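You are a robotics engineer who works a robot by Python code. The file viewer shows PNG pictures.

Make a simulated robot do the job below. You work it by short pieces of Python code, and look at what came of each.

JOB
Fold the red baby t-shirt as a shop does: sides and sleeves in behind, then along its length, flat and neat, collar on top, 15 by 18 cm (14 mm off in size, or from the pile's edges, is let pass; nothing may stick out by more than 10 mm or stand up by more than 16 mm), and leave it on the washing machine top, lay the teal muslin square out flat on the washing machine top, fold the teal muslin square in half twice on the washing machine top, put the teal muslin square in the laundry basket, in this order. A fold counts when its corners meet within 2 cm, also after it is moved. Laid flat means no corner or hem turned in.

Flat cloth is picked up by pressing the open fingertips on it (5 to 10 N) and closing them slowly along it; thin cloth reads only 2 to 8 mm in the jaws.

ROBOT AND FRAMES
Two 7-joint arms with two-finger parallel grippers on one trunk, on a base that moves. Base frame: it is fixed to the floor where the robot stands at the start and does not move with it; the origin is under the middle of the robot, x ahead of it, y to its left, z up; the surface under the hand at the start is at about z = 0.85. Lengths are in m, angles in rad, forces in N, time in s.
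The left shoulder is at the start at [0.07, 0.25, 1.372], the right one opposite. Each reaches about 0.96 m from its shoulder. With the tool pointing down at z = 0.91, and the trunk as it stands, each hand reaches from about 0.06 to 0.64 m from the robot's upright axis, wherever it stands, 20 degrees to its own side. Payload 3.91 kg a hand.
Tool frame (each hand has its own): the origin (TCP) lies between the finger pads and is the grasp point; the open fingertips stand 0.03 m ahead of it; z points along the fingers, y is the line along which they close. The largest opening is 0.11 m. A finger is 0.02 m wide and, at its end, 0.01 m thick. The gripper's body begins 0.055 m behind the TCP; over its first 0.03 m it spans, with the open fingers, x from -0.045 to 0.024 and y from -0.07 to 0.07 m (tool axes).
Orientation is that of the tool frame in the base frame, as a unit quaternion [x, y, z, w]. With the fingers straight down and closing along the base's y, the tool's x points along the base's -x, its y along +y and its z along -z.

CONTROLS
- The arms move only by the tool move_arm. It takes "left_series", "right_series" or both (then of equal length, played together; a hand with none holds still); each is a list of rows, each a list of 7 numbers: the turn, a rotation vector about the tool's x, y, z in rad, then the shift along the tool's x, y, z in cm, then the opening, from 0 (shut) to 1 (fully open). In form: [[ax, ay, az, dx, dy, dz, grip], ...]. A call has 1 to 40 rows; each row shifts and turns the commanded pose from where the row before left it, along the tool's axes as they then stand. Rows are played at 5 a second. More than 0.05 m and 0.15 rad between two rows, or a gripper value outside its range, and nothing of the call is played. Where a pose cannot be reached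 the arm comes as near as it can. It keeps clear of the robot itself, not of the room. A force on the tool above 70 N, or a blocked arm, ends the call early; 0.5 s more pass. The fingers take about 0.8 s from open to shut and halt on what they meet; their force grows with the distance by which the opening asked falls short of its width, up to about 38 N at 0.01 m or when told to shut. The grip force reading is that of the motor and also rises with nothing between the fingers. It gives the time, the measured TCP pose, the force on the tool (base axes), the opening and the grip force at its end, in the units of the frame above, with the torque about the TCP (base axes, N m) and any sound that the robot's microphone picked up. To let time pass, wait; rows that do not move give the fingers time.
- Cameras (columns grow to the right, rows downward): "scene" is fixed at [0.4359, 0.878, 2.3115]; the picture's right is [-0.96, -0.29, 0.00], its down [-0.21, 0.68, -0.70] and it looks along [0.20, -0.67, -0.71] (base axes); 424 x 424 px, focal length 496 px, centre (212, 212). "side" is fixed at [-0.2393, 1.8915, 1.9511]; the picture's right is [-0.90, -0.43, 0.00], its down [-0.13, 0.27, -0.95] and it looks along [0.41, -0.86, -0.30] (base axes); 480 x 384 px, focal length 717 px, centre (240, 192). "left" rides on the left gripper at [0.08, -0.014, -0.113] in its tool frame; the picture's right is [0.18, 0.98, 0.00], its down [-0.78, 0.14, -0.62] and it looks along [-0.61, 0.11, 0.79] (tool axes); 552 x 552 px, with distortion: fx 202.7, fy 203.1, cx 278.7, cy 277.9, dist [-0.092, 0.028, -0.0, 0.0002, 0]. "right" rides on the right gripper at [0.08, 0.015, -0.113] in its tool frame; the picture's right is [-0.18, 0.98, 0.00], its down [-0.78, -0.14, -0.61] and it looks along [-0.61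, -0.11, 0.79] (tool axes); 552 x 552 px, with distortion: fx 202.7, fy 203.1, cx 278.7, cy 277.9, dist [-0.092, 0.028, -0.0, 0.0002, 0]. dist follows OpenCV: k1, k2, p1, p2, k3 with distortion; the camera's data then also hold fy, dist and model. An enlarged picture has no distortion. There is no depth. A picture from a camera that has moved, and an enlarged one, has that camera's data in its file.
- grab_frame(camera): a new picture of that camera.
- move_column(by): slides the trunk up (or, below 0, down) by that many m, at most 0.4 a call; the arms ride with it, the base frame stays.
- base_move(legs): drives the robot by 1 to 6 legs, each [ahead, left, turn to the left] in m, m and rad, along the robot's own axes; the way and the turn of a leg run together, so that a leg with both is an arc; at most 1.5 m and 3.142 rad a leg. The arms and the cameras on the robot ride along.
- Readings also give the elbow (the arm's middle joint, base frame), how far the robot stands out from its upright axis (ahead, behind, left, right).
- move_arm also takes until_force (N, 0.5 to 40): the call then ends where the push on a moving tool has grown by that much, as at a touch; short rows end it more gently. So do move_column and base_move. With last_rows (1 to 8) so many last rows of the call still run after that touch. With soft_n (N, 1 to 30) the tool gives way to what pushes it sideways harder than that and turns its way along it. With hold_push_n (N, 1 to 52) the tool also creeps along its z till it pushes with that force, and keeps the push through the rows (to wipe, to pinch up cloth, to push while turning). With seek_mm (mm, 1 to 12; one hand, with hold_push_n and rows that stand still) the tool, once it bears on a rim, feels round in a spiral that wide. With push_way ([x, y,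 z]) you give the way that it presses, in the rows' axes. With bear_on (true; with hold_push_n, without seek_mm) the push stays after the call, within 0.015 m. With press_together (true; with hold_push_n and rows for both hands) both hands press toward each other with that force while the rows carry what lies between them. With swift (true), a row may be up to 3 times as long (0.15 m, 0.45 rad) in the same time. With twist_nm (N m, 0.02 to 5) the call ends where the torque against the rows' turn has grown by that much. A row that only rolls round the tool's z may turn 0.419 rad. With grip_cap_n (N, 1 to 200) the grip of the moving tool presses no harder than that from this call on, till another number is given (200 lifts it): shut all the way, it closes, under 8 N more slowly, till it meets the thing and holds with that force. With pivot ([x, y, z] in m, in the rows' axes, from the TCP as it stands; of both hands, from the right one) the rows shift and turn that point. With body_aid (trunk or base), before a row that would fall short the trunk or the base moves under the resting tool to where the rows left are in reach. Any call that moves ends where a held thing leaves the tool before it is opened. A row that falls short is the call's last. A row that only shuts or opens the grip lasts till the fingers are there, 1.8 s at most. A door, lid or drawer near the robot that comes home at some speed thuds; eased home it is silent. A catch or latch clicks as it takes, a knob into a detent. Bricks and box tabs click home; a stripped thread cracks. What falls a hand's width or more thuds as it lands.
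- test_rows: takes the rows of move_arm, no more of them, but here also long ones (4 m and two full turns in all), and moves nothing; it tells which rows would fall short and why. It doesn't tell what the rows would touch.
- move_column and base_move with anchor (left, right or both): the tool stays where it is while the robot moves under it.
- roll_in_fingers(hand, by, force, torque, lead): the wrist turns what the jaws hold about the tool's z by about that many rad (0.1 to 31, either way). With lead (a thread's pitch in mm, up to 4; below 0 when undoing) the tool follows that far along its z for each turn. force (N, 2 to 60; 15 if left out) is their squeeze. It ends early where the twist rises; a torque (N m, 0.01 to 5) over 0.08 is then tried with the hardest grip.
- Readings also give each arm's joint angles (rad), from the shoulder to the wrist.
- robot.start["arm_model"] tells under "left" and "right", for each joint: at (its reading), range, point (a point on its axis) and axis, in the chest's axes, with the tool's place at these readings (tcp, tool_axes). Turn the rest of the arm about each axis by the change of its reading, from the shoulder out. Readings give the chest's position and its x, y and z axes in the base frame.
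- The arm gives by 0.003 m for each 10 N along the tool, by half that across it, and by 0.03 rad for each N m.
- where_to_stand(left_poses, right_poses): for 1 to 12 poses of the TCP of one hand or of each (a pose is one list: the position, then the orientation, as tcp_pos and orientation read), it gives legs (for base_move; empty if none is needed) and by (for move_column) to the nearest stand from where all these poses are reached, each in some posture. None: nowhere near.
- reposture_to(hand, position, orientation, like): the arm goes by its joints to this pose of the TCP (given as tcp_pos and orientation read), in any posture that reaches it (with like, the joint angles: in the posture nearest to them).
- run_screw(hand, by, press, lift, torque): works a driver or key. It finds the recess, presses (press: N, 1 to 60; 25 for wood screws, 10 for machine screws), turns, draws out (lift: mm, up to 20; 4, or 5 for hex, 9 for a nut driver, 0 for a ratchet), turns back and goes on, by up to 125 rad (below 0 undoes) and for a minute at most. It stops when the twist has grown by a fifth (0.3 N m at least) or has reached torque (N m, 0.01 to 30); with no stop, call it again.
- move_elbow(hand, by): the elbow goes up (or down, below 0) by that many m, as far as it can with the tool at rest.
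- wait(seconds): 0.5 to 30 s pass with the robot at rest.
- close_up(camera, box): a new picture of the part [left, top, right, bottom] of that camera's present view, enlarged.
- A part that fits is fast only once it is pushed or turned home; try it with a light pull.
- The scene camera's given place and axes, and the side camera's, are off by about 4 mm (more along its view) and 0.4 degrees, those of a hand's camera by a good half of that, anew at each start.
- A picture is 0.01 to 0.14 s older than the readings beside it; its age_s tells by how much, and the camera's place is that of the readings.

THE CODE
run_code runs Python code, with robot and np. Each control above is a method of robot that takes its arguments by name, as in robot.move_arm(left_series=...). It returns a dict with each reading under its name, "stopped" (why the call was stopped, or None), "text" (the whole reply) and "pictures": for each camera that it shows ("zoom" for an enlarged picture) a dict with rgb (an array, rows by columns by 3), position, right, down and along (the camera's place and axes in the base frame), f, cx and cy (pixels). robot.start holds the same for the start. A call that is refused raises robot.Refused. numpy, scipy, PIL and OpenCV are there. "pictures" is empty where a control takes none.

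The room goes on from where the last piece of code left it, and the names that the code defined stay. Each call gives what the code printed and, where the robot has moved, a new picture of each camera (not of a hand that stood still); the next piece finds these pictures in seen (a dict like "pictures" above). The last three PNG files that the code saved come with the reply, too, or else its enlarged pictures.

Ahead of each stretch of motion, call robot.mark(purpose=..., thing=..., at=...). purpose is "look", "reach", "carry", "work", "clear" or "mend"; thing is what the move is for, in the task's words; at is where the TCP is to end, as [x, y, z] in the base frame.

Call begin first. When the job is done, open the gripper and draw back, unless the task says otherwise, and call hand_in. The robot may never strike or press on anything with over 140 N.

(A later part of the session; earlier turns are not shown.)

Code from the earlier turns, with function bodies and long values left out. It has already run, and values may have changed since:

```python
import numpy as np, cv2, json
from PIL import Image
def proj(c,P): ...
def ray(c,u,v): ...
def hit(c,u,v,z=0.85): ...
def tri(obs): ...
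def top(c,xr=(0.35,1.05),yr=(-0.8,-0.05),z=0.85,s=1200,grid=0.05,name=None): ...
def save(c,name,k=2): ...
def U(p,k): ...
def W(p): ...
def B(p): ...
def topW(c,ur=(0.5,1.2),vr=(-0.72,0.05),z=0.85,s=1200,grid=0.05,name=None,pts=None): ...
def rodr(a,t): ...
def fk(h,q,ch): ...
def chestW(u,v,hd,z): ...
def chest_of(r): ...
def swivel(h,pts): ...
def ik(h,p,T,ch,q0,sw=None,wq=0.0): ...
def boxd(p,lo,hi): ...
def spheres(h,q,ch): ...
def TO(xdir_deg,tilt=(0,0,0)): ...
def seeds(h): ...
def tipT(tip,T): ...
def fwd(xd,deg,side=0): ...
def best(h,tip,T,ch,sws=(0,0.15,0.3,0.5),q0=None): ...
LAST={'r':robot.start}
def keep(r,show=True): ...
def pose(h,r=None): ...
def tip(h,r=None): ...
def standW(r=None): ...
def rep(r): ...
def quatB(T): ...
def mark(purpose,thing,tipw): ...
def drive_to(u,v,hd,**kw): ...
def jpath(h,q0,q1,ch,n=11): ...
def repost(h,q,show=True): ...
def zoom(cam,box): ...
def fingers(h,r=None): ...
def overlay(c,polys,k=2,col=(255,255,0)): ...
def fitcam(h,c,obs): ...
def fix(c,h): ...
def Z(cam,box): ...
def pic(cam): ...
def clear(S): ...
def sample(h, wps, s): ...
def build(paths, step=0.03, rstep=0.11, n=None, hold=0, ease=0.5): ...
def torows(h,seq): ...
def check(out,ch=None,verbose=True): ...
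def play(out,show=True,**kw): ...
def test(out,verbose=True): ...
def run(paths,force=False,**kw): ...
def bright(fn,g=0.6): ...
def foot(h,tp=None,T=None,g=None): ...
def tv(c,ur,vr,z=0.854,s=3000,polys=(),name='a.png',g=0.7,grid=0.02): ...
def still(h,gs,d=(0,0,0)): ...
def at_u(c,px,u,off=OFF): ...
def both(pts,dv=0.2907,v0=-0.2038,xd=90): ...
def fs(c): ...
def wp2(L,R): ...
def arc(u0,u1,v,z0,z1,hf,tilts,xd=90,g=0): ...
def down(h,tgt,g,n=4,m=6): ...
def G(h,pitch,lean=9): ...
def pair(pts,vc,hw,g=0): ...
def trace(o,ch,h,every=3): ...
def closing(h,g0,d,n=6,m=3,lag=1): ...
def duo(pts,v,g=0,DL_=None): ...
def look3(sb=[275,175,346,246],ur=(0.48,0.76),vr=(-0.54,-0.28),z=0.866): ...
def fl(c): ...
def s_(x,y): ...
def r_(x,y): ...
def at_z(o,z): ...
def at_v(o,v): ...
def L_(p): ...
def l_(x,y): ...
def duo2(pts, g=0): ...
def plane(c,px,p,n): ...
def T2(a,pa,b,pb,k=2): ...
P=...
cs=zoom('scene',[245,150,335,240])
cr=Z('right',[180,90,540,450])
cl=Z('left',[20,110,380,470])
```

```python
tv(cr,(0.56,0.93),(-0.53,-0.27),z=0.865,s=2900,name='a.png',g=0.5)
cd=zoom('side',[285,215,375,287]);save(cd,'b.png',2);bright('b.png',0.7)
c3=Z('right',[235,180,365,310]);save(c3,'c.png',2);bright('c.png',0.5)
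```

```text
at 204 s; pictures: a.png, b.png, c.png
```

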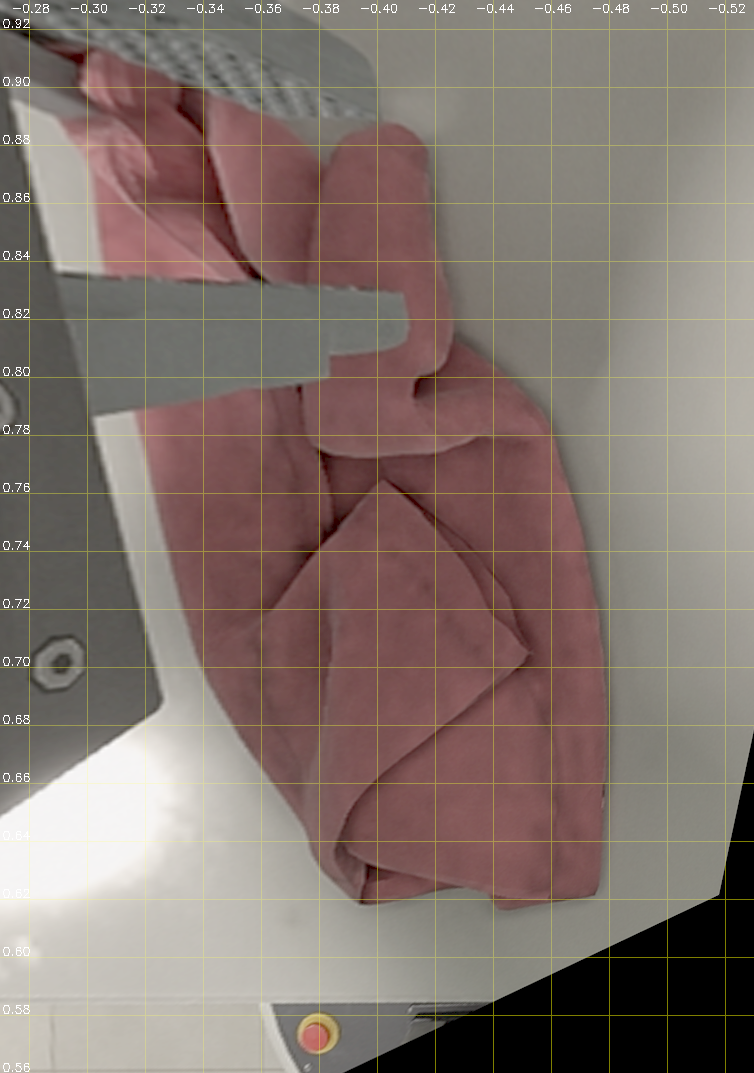

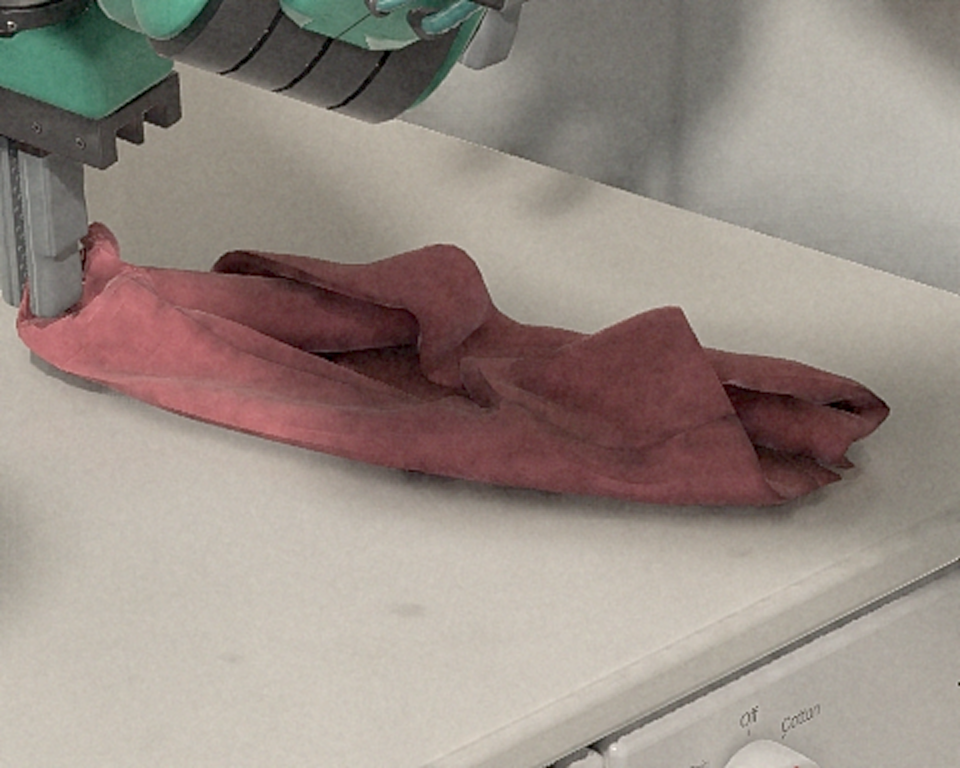

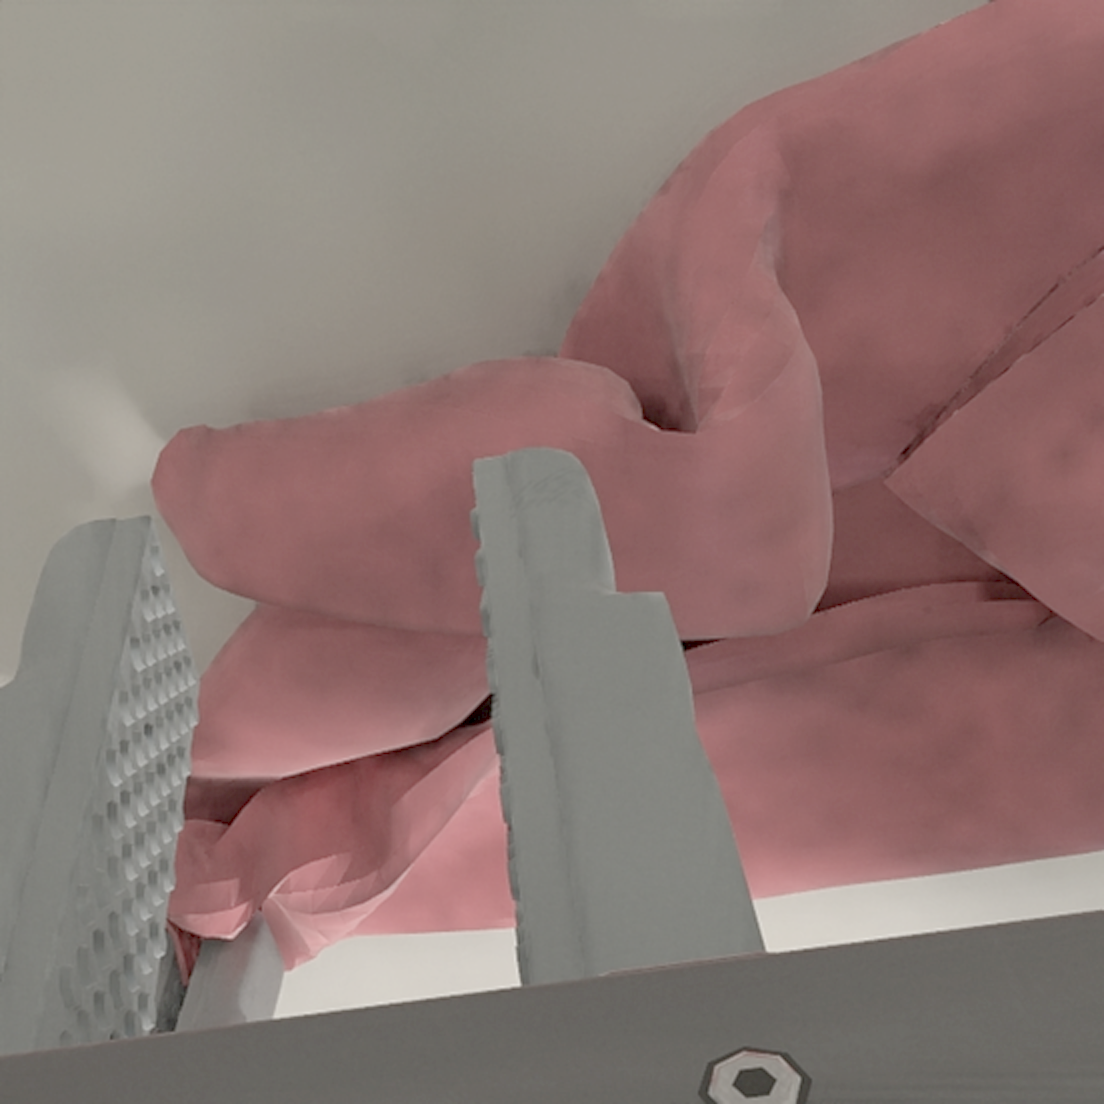

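```python
cl=Z('left',[0,130,300,430])
tv(fl(cl),(0.56,0.93),(-0.53,-0.27),z=0.858,s=2900,name='a.png',g=0.5)
cd=zoom('side',[318,232,378,280]);save(cd,'b.png',2);bright('b.png',0.6)
c3=Z('right',[390,130,530,270]);save(c3,'c.png',2);bright('c.png',0.45)
CD=fs(cd)
```

```text
at 204 s; pictures: a.png, b.png, c.png
```

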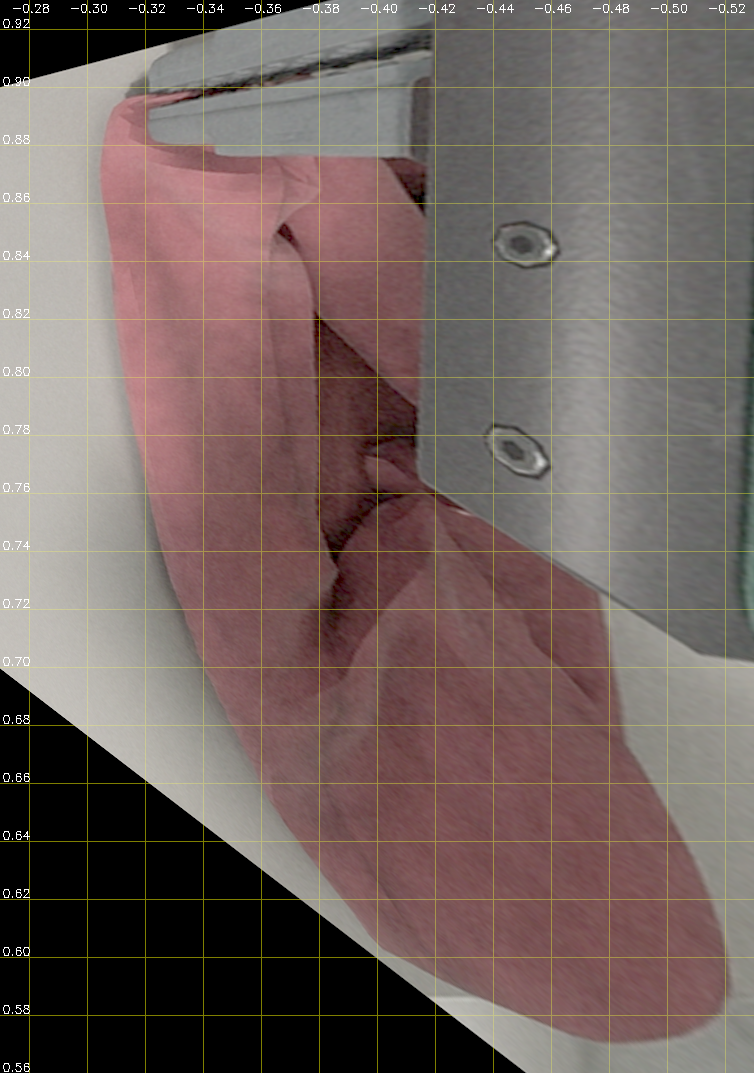

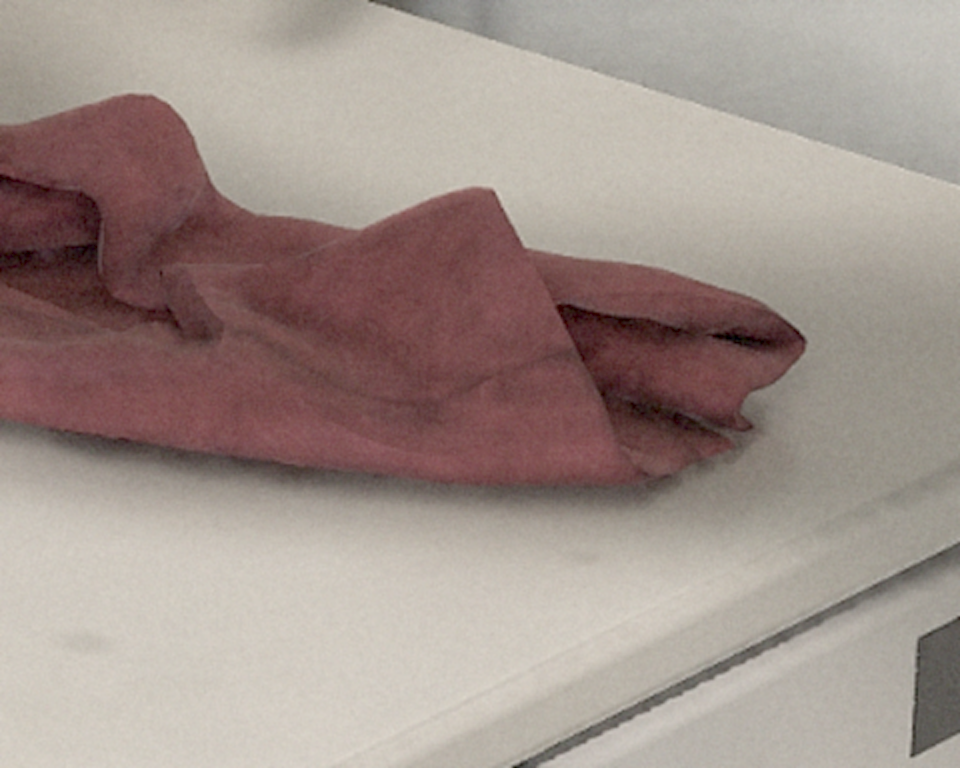

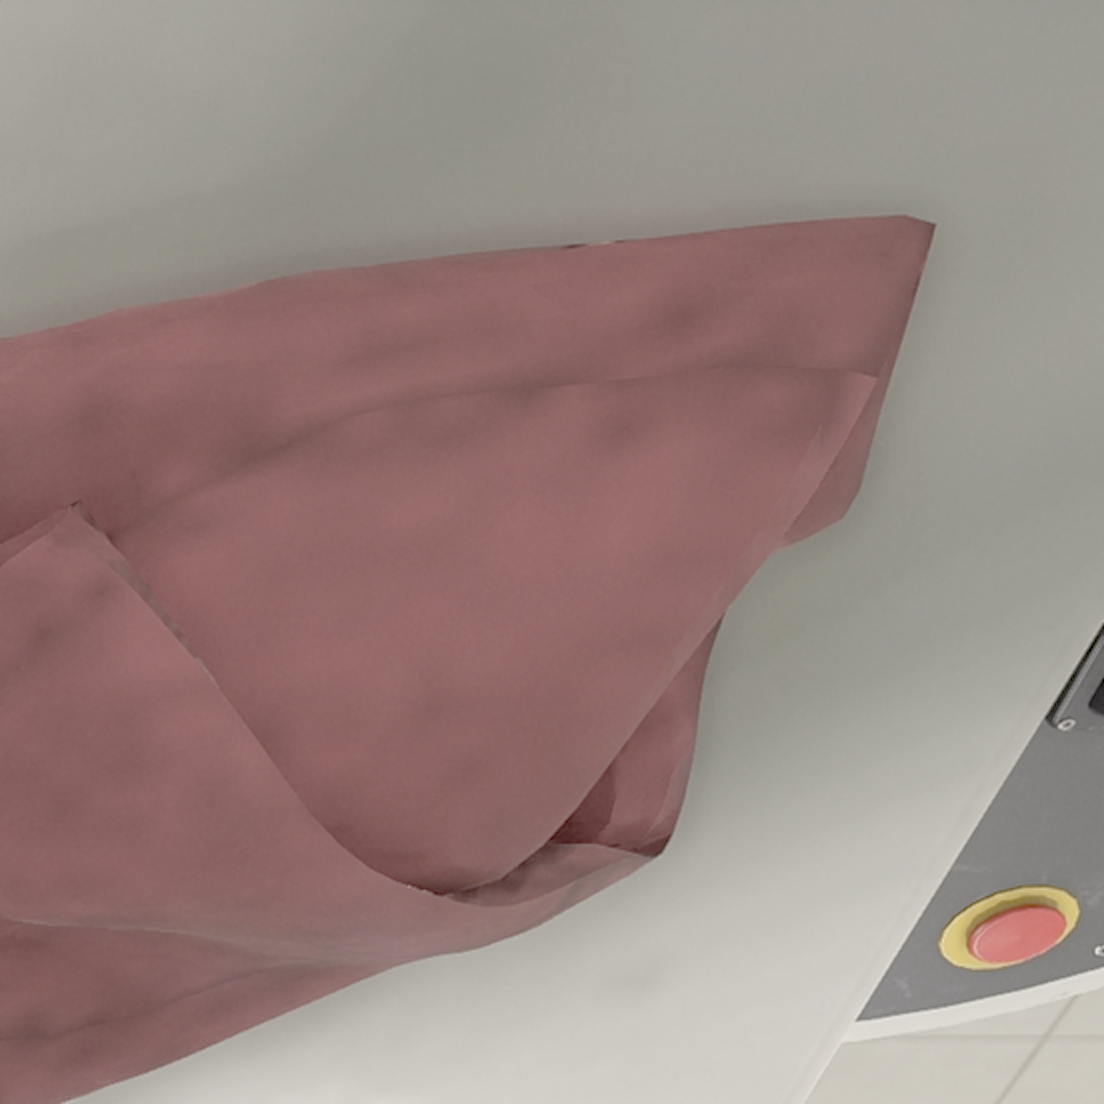

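```python
for n,pr,pd in [('Rsh',(935,222),(803,345)),('Lsh',(665,850),(645,482)),('Rtip',(850,510),(750,428)),('Ltip',(715,620),(730,447)),('Lcuff',(75,503),(490,188)),('Lcuff2',(75,503),(200,275)),('Lbend',(420,888),(490,188)),('armh',(875,378),(745,300))]:
    print(n,T2(c3,pr,CD,pd),W(hit(c3,*U(pr,2),0.86)).round(3))
cs=zoom('scene',[285,165,345,225]);save(cs,'a.png',2)
```

```text
Rsh (array([ 0.6207, -0.4763,  0.8665]), 3.3) [ 0.619 -0.474  0.86 ]
Lsh (array([ 0.6106, -0.3927,  0.8589]), 8.5) [ 0.615 -0.391  0.86 ]
Rtip (array([ 0.6107, -0.4408,  0.8583]), 3.0) [ 0.613 -0.441  0.86 ]
Ltip (array([ 0.6138, -0.4286,  0.8556]), 13.0) [ 0.622 -0.427  0.86 ]
Lcuff (array([ 0.7074, -0.462 ,  0.8882]), 5.5) [ 0.704 -0.451  0.86 ]
Lcuff2 (array([ 0.7303, -0.4333,  0.864 ]), 64.7) [ 0.704 -0.451  0.86 ]
Lbend (array([ 0.6688, -0.415 ,  0.9122]), 2.9) [ 0.644 -0.385  0.86 ]
armh (array([ 0.6282, -0.4632,  0.8804]), 1.0) [ 0.617 -0.457  0.86 ]
at 204 s; pictures: a.png
```

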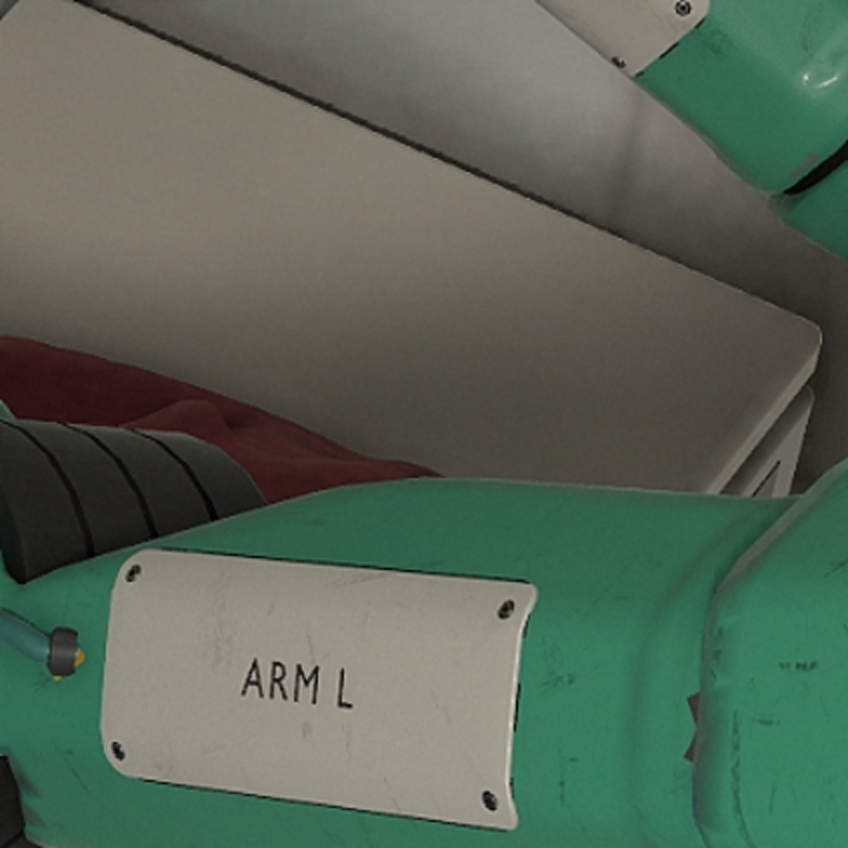

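```python
for pe in (5,10,15):
    P={'right':[((0.73,-0.44,0.97),fwd(228,15),0.045),((0.655,-0.428,0.94),fwd(186,pe+3),0.052),((0.634,-0.426,0.915),fwd(180,pe),0.052),((0.634,-0.426,0.86),fwd(180,pe),0.052)]}
    o=build(P);check(o)
trace(o,chest_of(LAST['r']),'right')
```

```text
chk right 20 err 0.0000 marg [1.04 0.01 2.37 0.42 2.49 0.14 1.59] end sw -0.49 {'wall': 0.062}
 chk right 20 err 0.0000 marg [0.99 0.01 2.39 0.38 2.53 0.16 1.59] end sw -0.49 {'wall': 0.062}
 chk right 20 err 0.0000 marg [0.94 0.01 2.4  0.34 2.56 0.16 1.59] end sw -0.50 {'wall': 0.062}
right [ 0.806 -0.45   0.974] [ 0.28  0.05 -0.07  1.81  0.05 -1.81 -1.41] e0.000 elb [ 0.42 -0.49  1.02]
right [ 0.78  -0.447  0.973] [ 0.22 -0.01 -0.03  1.88 -0.02 -1.83 -1.25] e0.000 elb [ 0.39 -0.46  1.02]
right [ 0.748 -0.442  0.971] [ 0.15 -0.1   0.03  1.97 -0.11 -1.85 -1.05] e0.000 elb [ 0.36 -0.43  1.01]
right [ 0.714 -0.437  0.968] [ 0.06 -0.22  0.08  2.06 -0.21 -1.82 -0.83] e0.000 elb [ 0.33 -0.38  1.01]
right [ 0.683 -0.432  0.956] [-0.03 -0.34  0.14  2.13 -0.28 -1.73 -0.62] e0.000 elb [ 0.29 -0.34  1.02]
right [ 0.645 -0.427  0.932] [-0.16 -0.39  0.14  2.17 -0.29 -1.65 -0.36] e0.000 elb [ 0.24 -0.32  1.03]
right [ 0.634 -0.426  0.875] [-0.21 -0.38  0.16  2.06 -0.26 -1.52 -0.29] e0.000 elb [ 0.22 -0.33  1.03]
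at 204 s; pictures: none, as the robot has not moved
```

```python
mark('mend','red baby t-shirt',(0.632,-0.426,0.86))
P={'right':[((0.73,-0.44,0.97),fwd(228,15),0.045),((0.655,-0.428,0.945),fwd(186,10),0.052),((0.632,-0.426,0.915),fwd(180,7),0.052)]}
r=run(P,step=0.03,rstep=0.12)
cr=Z('right',[150,90,410,350]);
im=cv2.resize(cr['rgb'],None,fx=2,fy=2,interpolation=cv2.INTER_CUBIC);im=(255*(im/255.)**0.55).astype(np.uint8)
for z in (0.86,0.885):
  for Pq in foot('right',(0.632,-0.426,z)):
    q=proj(cr,B(np.array(Pq)) if False else np.array([B(x) for x in Pq]))*2;cv2.polylines(im,[np.round(q).astype(np.int32)],True,(0,255,255) if z<0.87 else (255,255,0),1,cv2.LINE_AA)
Image.fromarray(im).save('a.png')
tv(cr,(0.58,0.80),(-0.52,-0.30),z=0.86,s=4000,name='b.png',g=0.5,polys=foot('right',(0.632,-0.426,0.86)))
```

```text
chk right 17 err 0.0000 marg [1.05 0.01 2.4  0.39 2.5  0.15 1.6 ] end sw -0.49 {'wall': 0.062}
t 207.5 stopped None stand [ 0.2101 -0.2248  0.0236  1.4009]
  left tip [ 0.8847 -0.3248  0.8775] z [ 0.03 -0.17 -0.98] x [ 0.    0.98 -0.17] F [-0.4 -0.   0.1] gap 0.0035 gf 37.9
     q [ 0.85 -0.27 -0.72  0.62  0.5  -1.32 -0.99] elb [ 0.571 -0.084  1.16 ] sw 0.41 {}
  right tip [ 0.6313 -0.4266  0.915 ] z [ 0.12 -0.01 -0.99] x [-0.99  0.   -0.12] F [-0.3  0.3 -0.1] gap 0.0516 gf 0.0
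     q [-0.12 -0.16 -0.01  2.11 -0.17 -1.85 -0.05] elb [ 0.253 -0.41   1.007] sw -0.20 {'wall': 0.079}
at 207 s; pictures: scene, right, side, a.png, b.png
```

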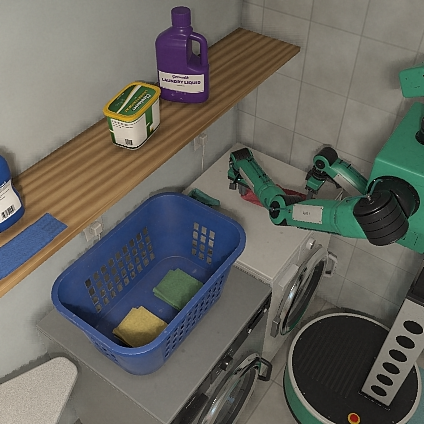

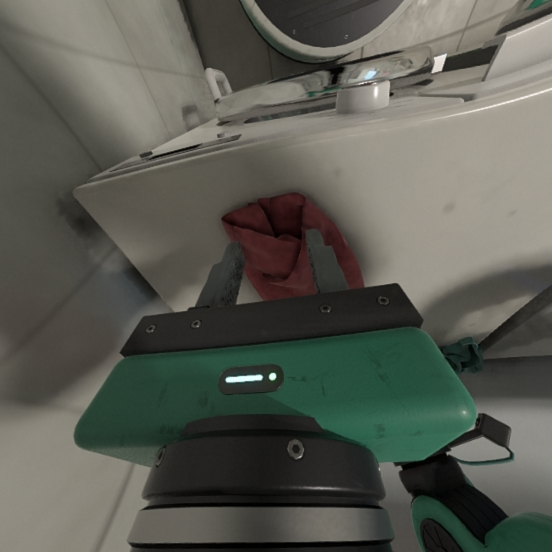

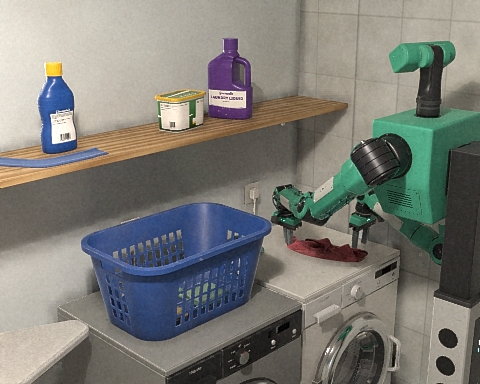

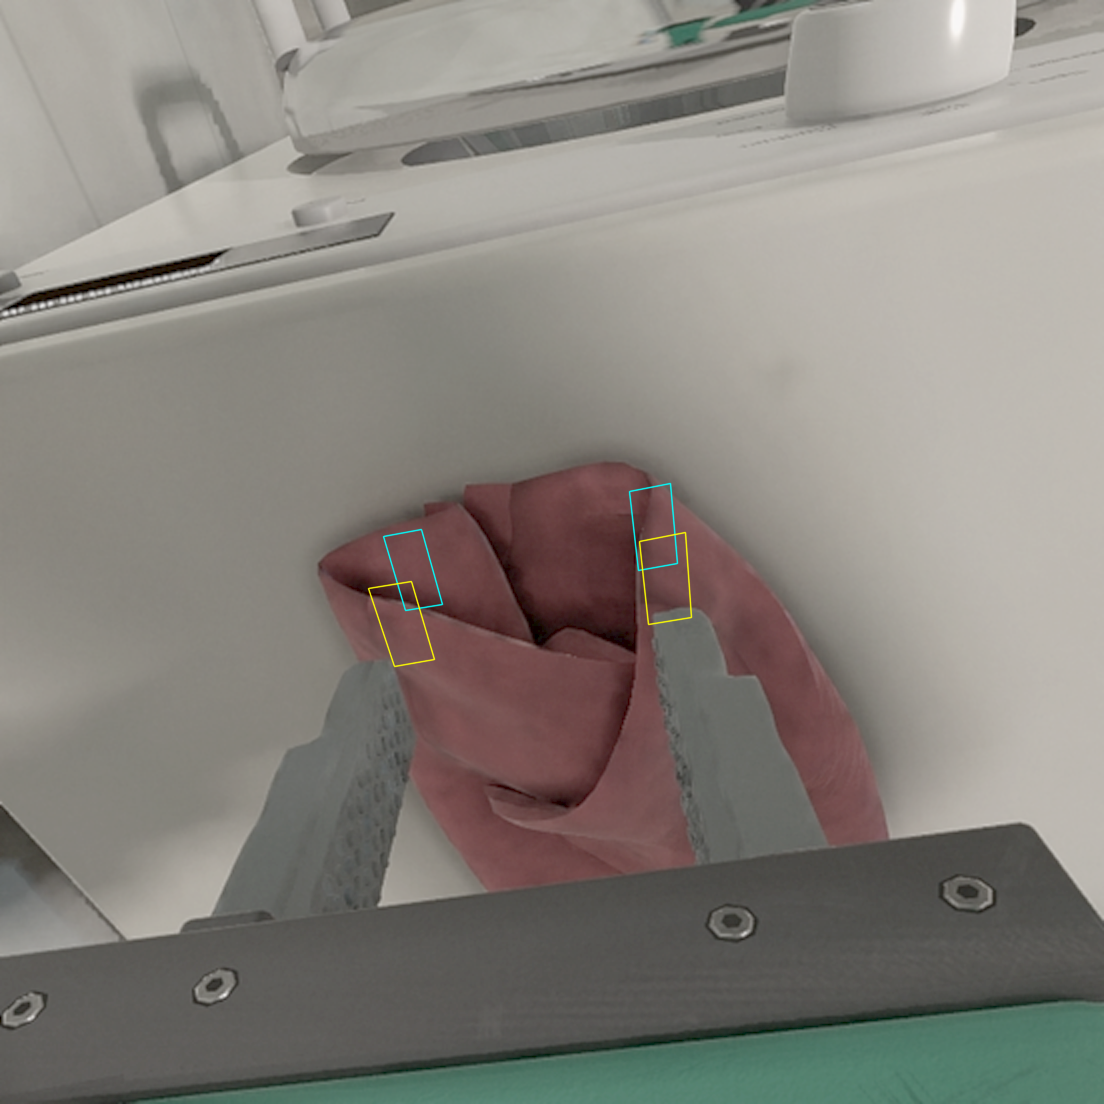

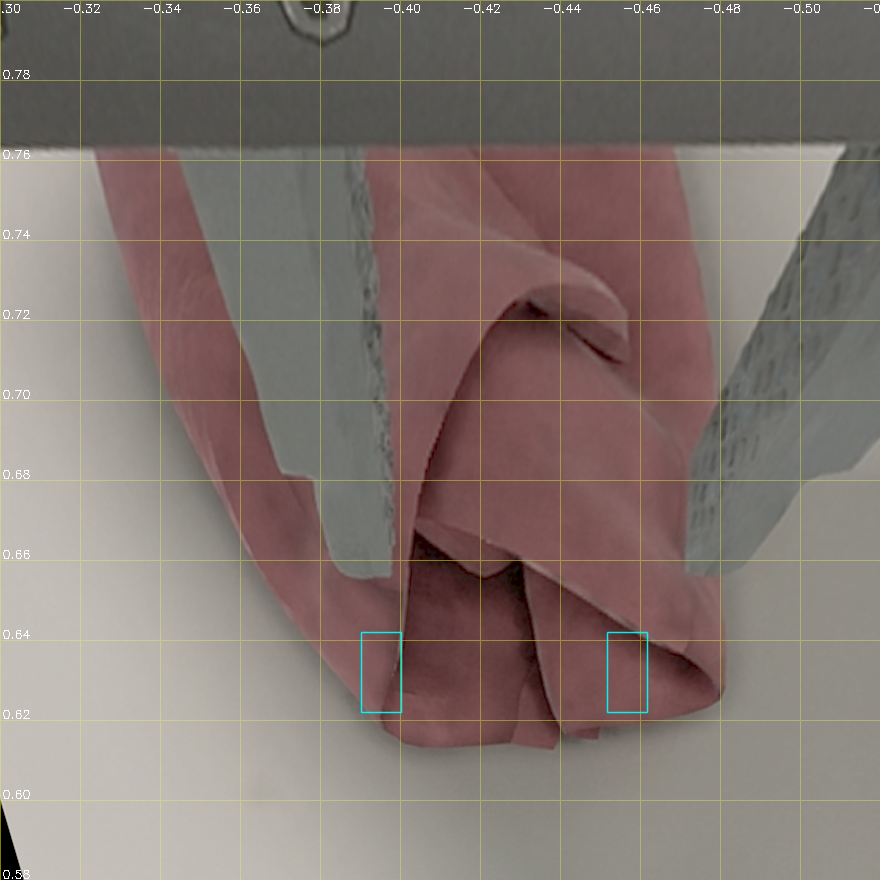

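```python
T=fwd(180,7)
r=run({'right':[((0.634,-0.423,0.893),T,0.055),((0.636,-0.430,0.866),T,0.046)]},step=0.012)
r=play({'right':still('right',[0.046]*6)},hold_push_n=6)
cr=Z('right',[150,120,410,380]);save(cr,'a.png',2);bright('a.png',0.55)
cd=zoom('side',[318,225,378,273]);save(cd,'b.png',2);bright('b.png',0.6)
```

```text
chk right 6 err 0.0000 marg [1.01 0.25 2.55 0.43 2.7  0.17 2.95] end sw -0.19 {}
t 209.0 stopped None stand [ 0.2101 -0.2248  0.0236  1.4009]
  left tip [ 0.8845 -0.3248  0.8775] z [ 0.03 -0.17 -0.98] x [ 0.    0.98 -0.17] F [-0.3 -0.1  0.2] gap 0.0035 gf 38.0
     q [ 0.85 -0.27 -0.72  0.62  0.5  -1.32 -0.99] elb [ 0.571 -0.084  1.16 ] sw 0.41 {}
  right tip [ 0.6366 -0.4301  0.866 ] z [ 0.12  0.   -0.99] x [-0.99  0.   -0.12] F [0.2 0.6 0.9] gap 0.0444 gf 0.0
     q [-0.14 -0.14  0.01  1.99 -0.14 -1.72 -0.05] elb [ 0.245 -0.414  1.007] sw -0.19 {'wall': 0.079}
t 210.6 stopped None stand [ 0.2101 -0.2248  0.0236  1.4009]
  left tip [ 0.8845 -0.3247  0.8776] z [ 0.03 -0.17 -0.98] x [ 0.    0.98 -0.17] F [-0.   0.4  0.1] gap 0.0035 gf 38.4
     q [ 0.85 -0.27 -0.72  0.62  0.5  -1.32 -0.99] elb [ 0.571 -0.084  1.16 ] sw 0.41 {}
  right tip [ 0.6369 -0.429   0.8613] z [ 0.12  0.   -0.99] x [-0.99  0.   -0.12] F [-0.9  0.2  4.7] gap 0.0444 gf 0.0
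     q [-0.14 -0.14  0.01  1.98 -0.14 -1.7  -0.04] elb [ 0.245 -0.414  1.007] sw -0.20 {'wall': 0.079}
at 211 s; pictures: scene, right, side, a.png, b.png
```

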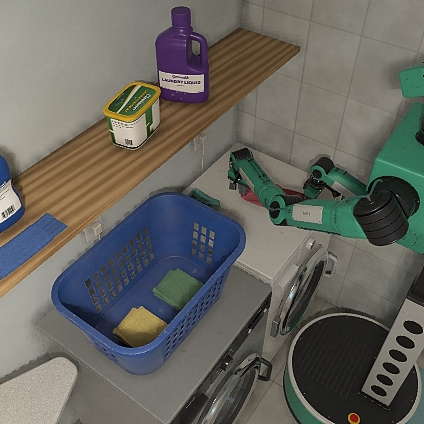

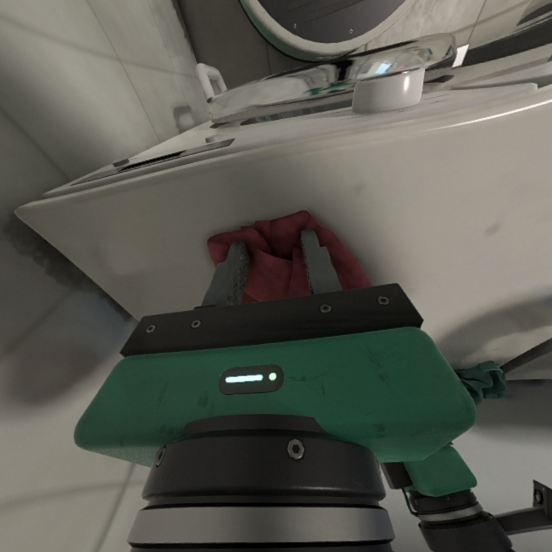

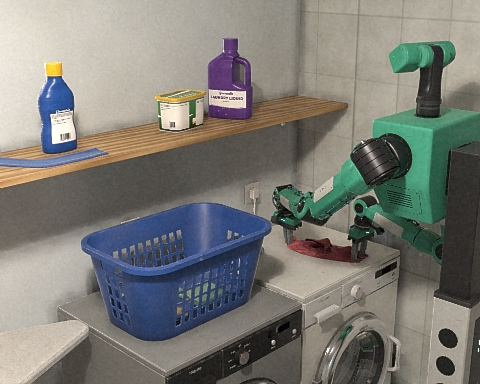

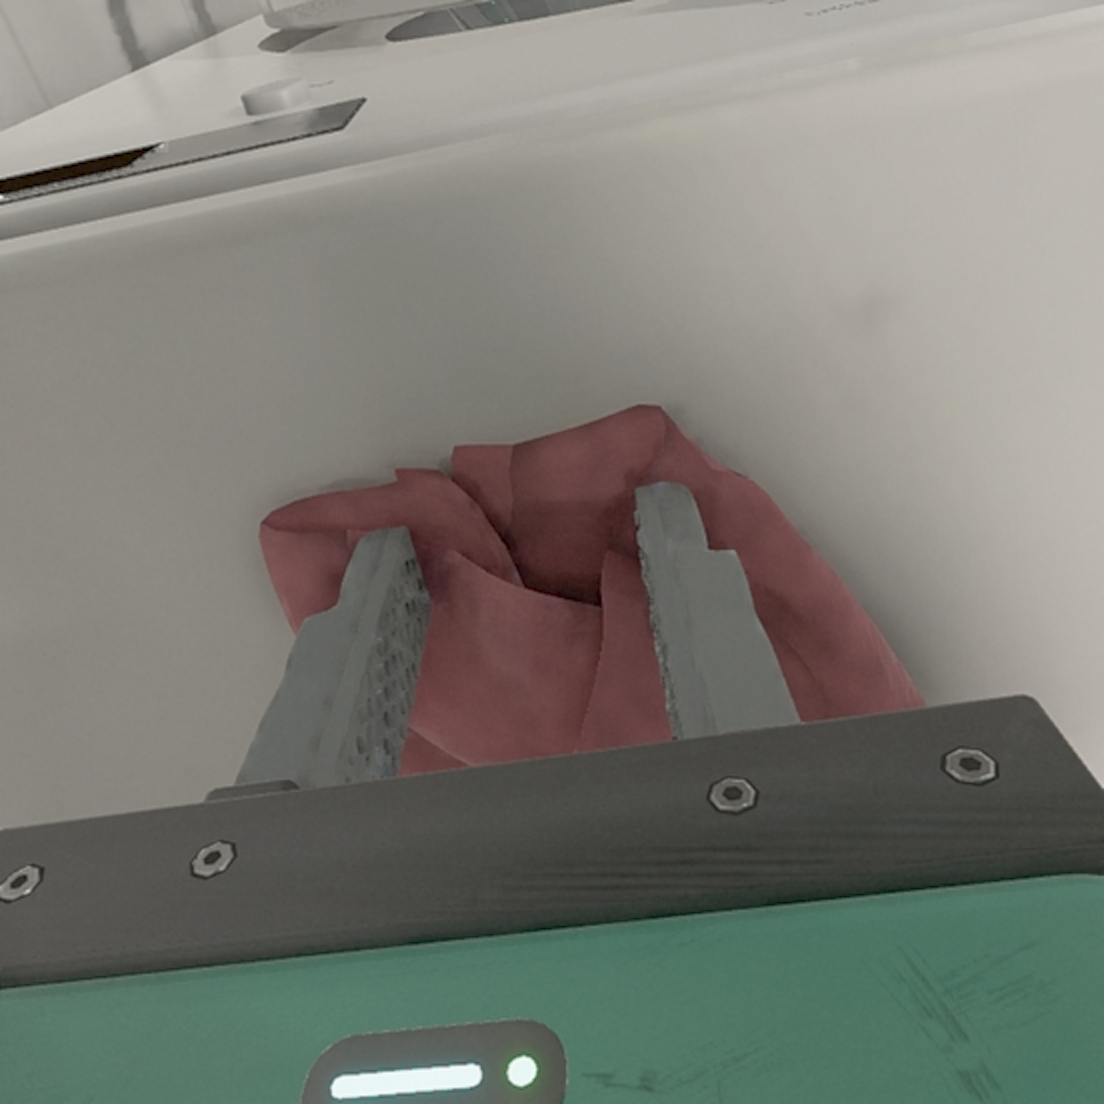

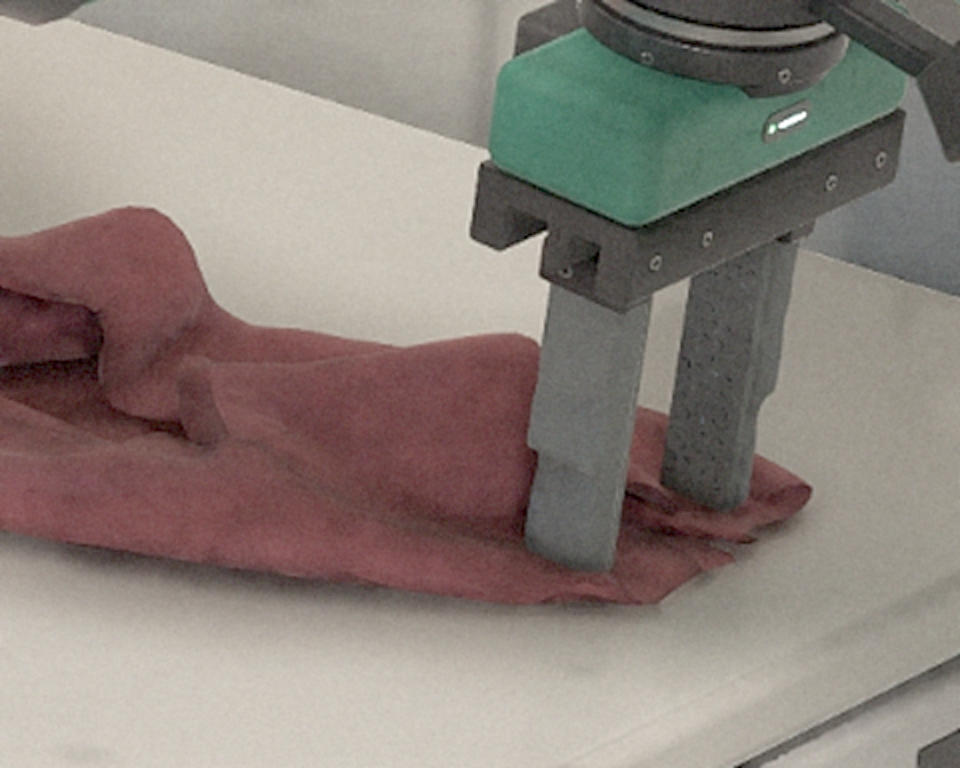

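```python
p,T=pose('right');n=12
seq=[(p+np.array([-0.002,0.026,0])*min(1,(i+1)/n)+1e-5*i,T,0.046+(0.104-0.046)*min(1,(i+1)/n)) for i in range(n+2)]
r=play({'right':seq},hold_push_n=6)
cr=Z('right',[130,110,430,410]);save(cr,'a.png',2);bright('a.png',0.55)
cd=zoom('side',[300,220,380,284]);save(cd,'b.png',2);bright('b.png',0.6)
tv(cr,(0.58,0.80),(-0.52,-0.30),z=0.86,s=4000,name='c.png',g=0.5)
```

```text
t 213.5 stopped None stand [ 0.2101 -0.2248  0.0236  1.4008]
  left tip [ 0.8844 -0.3249  0.8777] z [ 0.03 -0.17 -0.98] x [ 0.    0.98 -0.17] F [-0.3  0.1  0.1] gap 0.0035 gf 37.9
     q [ 0.85 -0.27 -0.72  0.62  0.5  -1.32 -0.99] elb [ 0.571 -0.084  1.16 ] sw 0.41 {}
  right tip [ 0.6348 -0.4035  0.8599] z [ 0.13  0.01 -0.99] x [-0.99  0.   -0.13] F [-0.1 -1.6  6.6] gap 0.1035 gf 0.0
     q [-0.16 -0.18 -0.03  1.97 -0.18 -1.69 -0.01] elb [ 0.241 -0.401  1.009] sw -0.25 {'wall': 0.079}
at 214 s; pictures: scene, right, side, a.png, b.png, c.png
```

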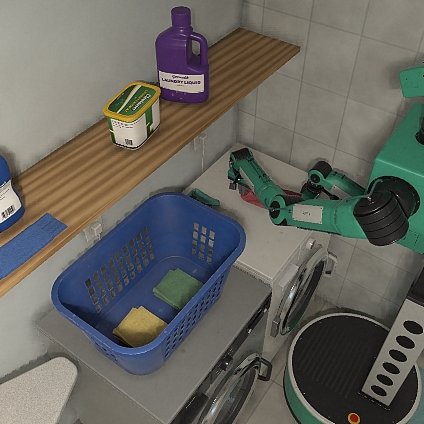

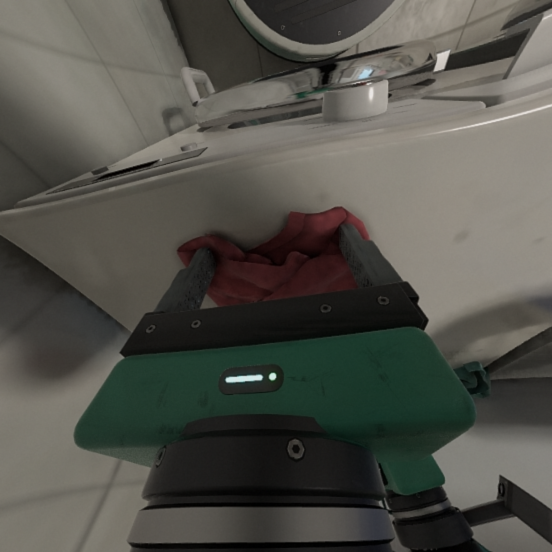

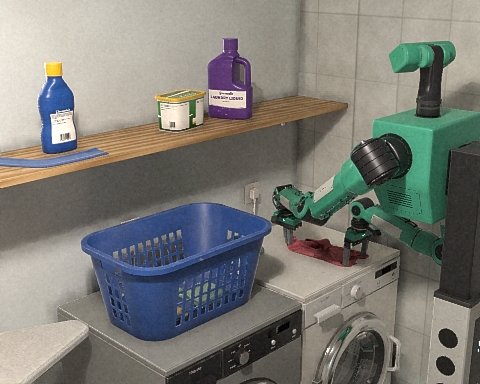

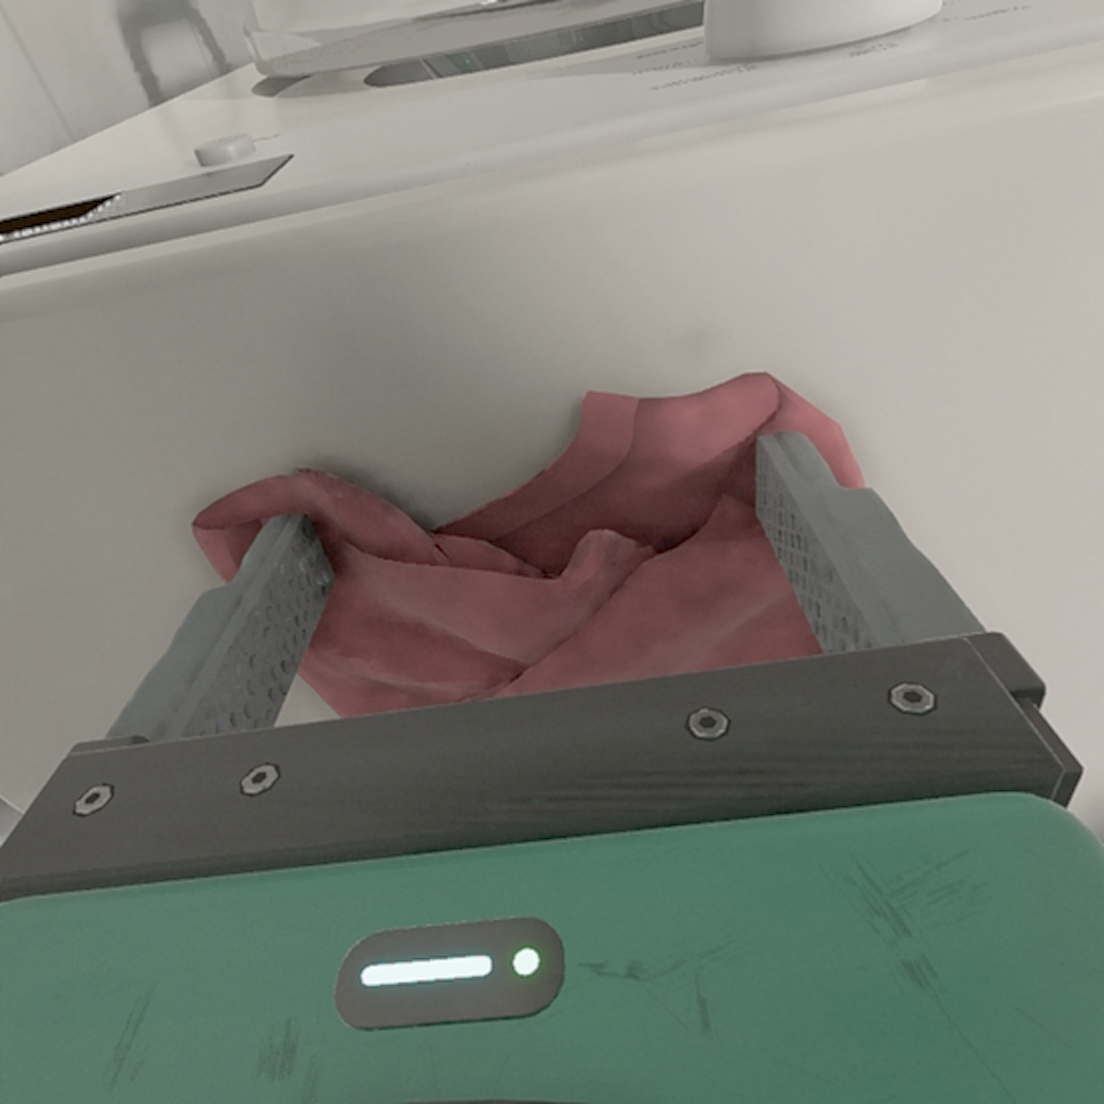

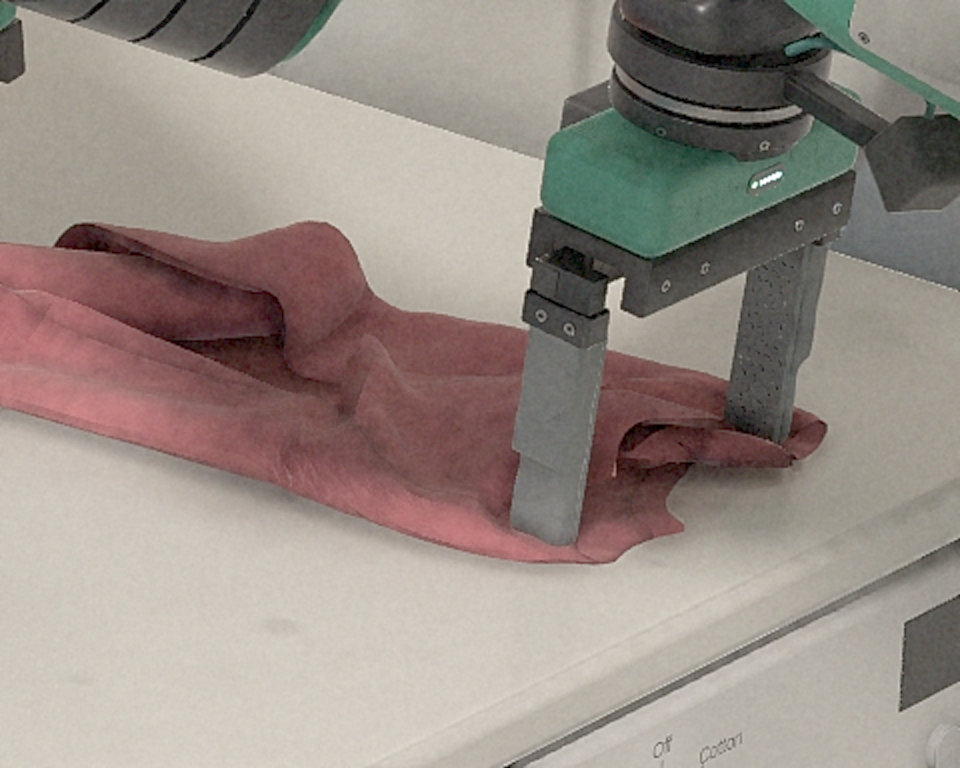

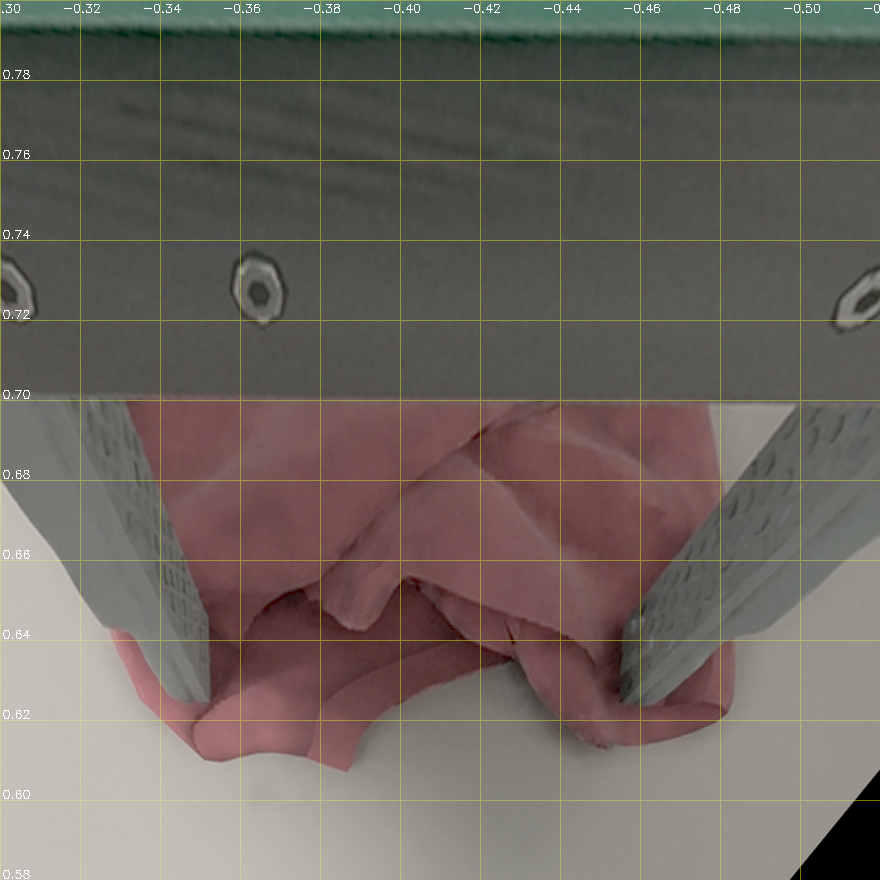

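```python
r=run({'right':[((0.636,-0.4035,0.885),fwd(180,7),0.104),((0.65,-0.41,0.935),fwd(180,9),0.104)]},step=0.02)
cr=Z('right',[160,110,400,350]);save(cr,'a.png',2);bright('a.png',0.55)
cd=zoom('side',[300,220,380,284]);save(cd,'b.png',2);bright('b.png',0.6)
tv(cr,(0.58,0.80),(-0.52,-0.30),z=0.86,s=4000,name='c.png',g=0.5)
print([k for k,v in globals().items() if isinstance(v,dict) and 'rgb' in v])
```

```text
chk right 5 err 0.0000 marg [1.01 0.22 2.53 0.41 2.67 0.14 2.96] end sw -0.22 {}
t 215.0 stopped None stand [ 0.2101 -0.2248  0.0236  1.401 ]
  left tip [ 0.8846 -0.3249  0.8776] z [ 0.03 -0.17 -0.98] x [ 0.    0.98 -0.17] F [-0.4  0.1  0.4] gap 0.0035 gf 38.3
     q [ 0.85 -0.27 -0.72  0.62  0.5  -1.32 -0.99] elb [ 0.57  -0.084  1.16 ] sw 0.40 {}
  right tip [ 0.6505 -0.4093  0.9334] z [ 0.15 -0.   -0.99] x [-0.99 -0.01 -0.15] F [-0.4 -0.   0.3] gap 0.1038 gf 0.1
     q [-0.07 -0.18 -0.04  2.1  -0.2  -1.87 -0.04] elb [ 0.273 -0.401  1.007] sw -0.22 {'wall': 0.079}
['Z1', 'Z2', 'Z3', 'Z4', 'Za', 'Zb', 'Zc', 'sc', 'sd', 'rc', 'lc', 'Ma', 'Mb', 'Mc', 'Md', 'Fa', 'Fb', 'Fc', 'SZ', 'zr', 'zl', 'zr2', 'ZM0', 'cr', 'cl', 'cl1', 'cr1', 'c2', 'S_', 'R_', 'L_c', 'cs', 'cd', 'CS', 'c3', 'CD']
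at 215 s; pictures: scene, right, side, a.png, b.png, c.png
```

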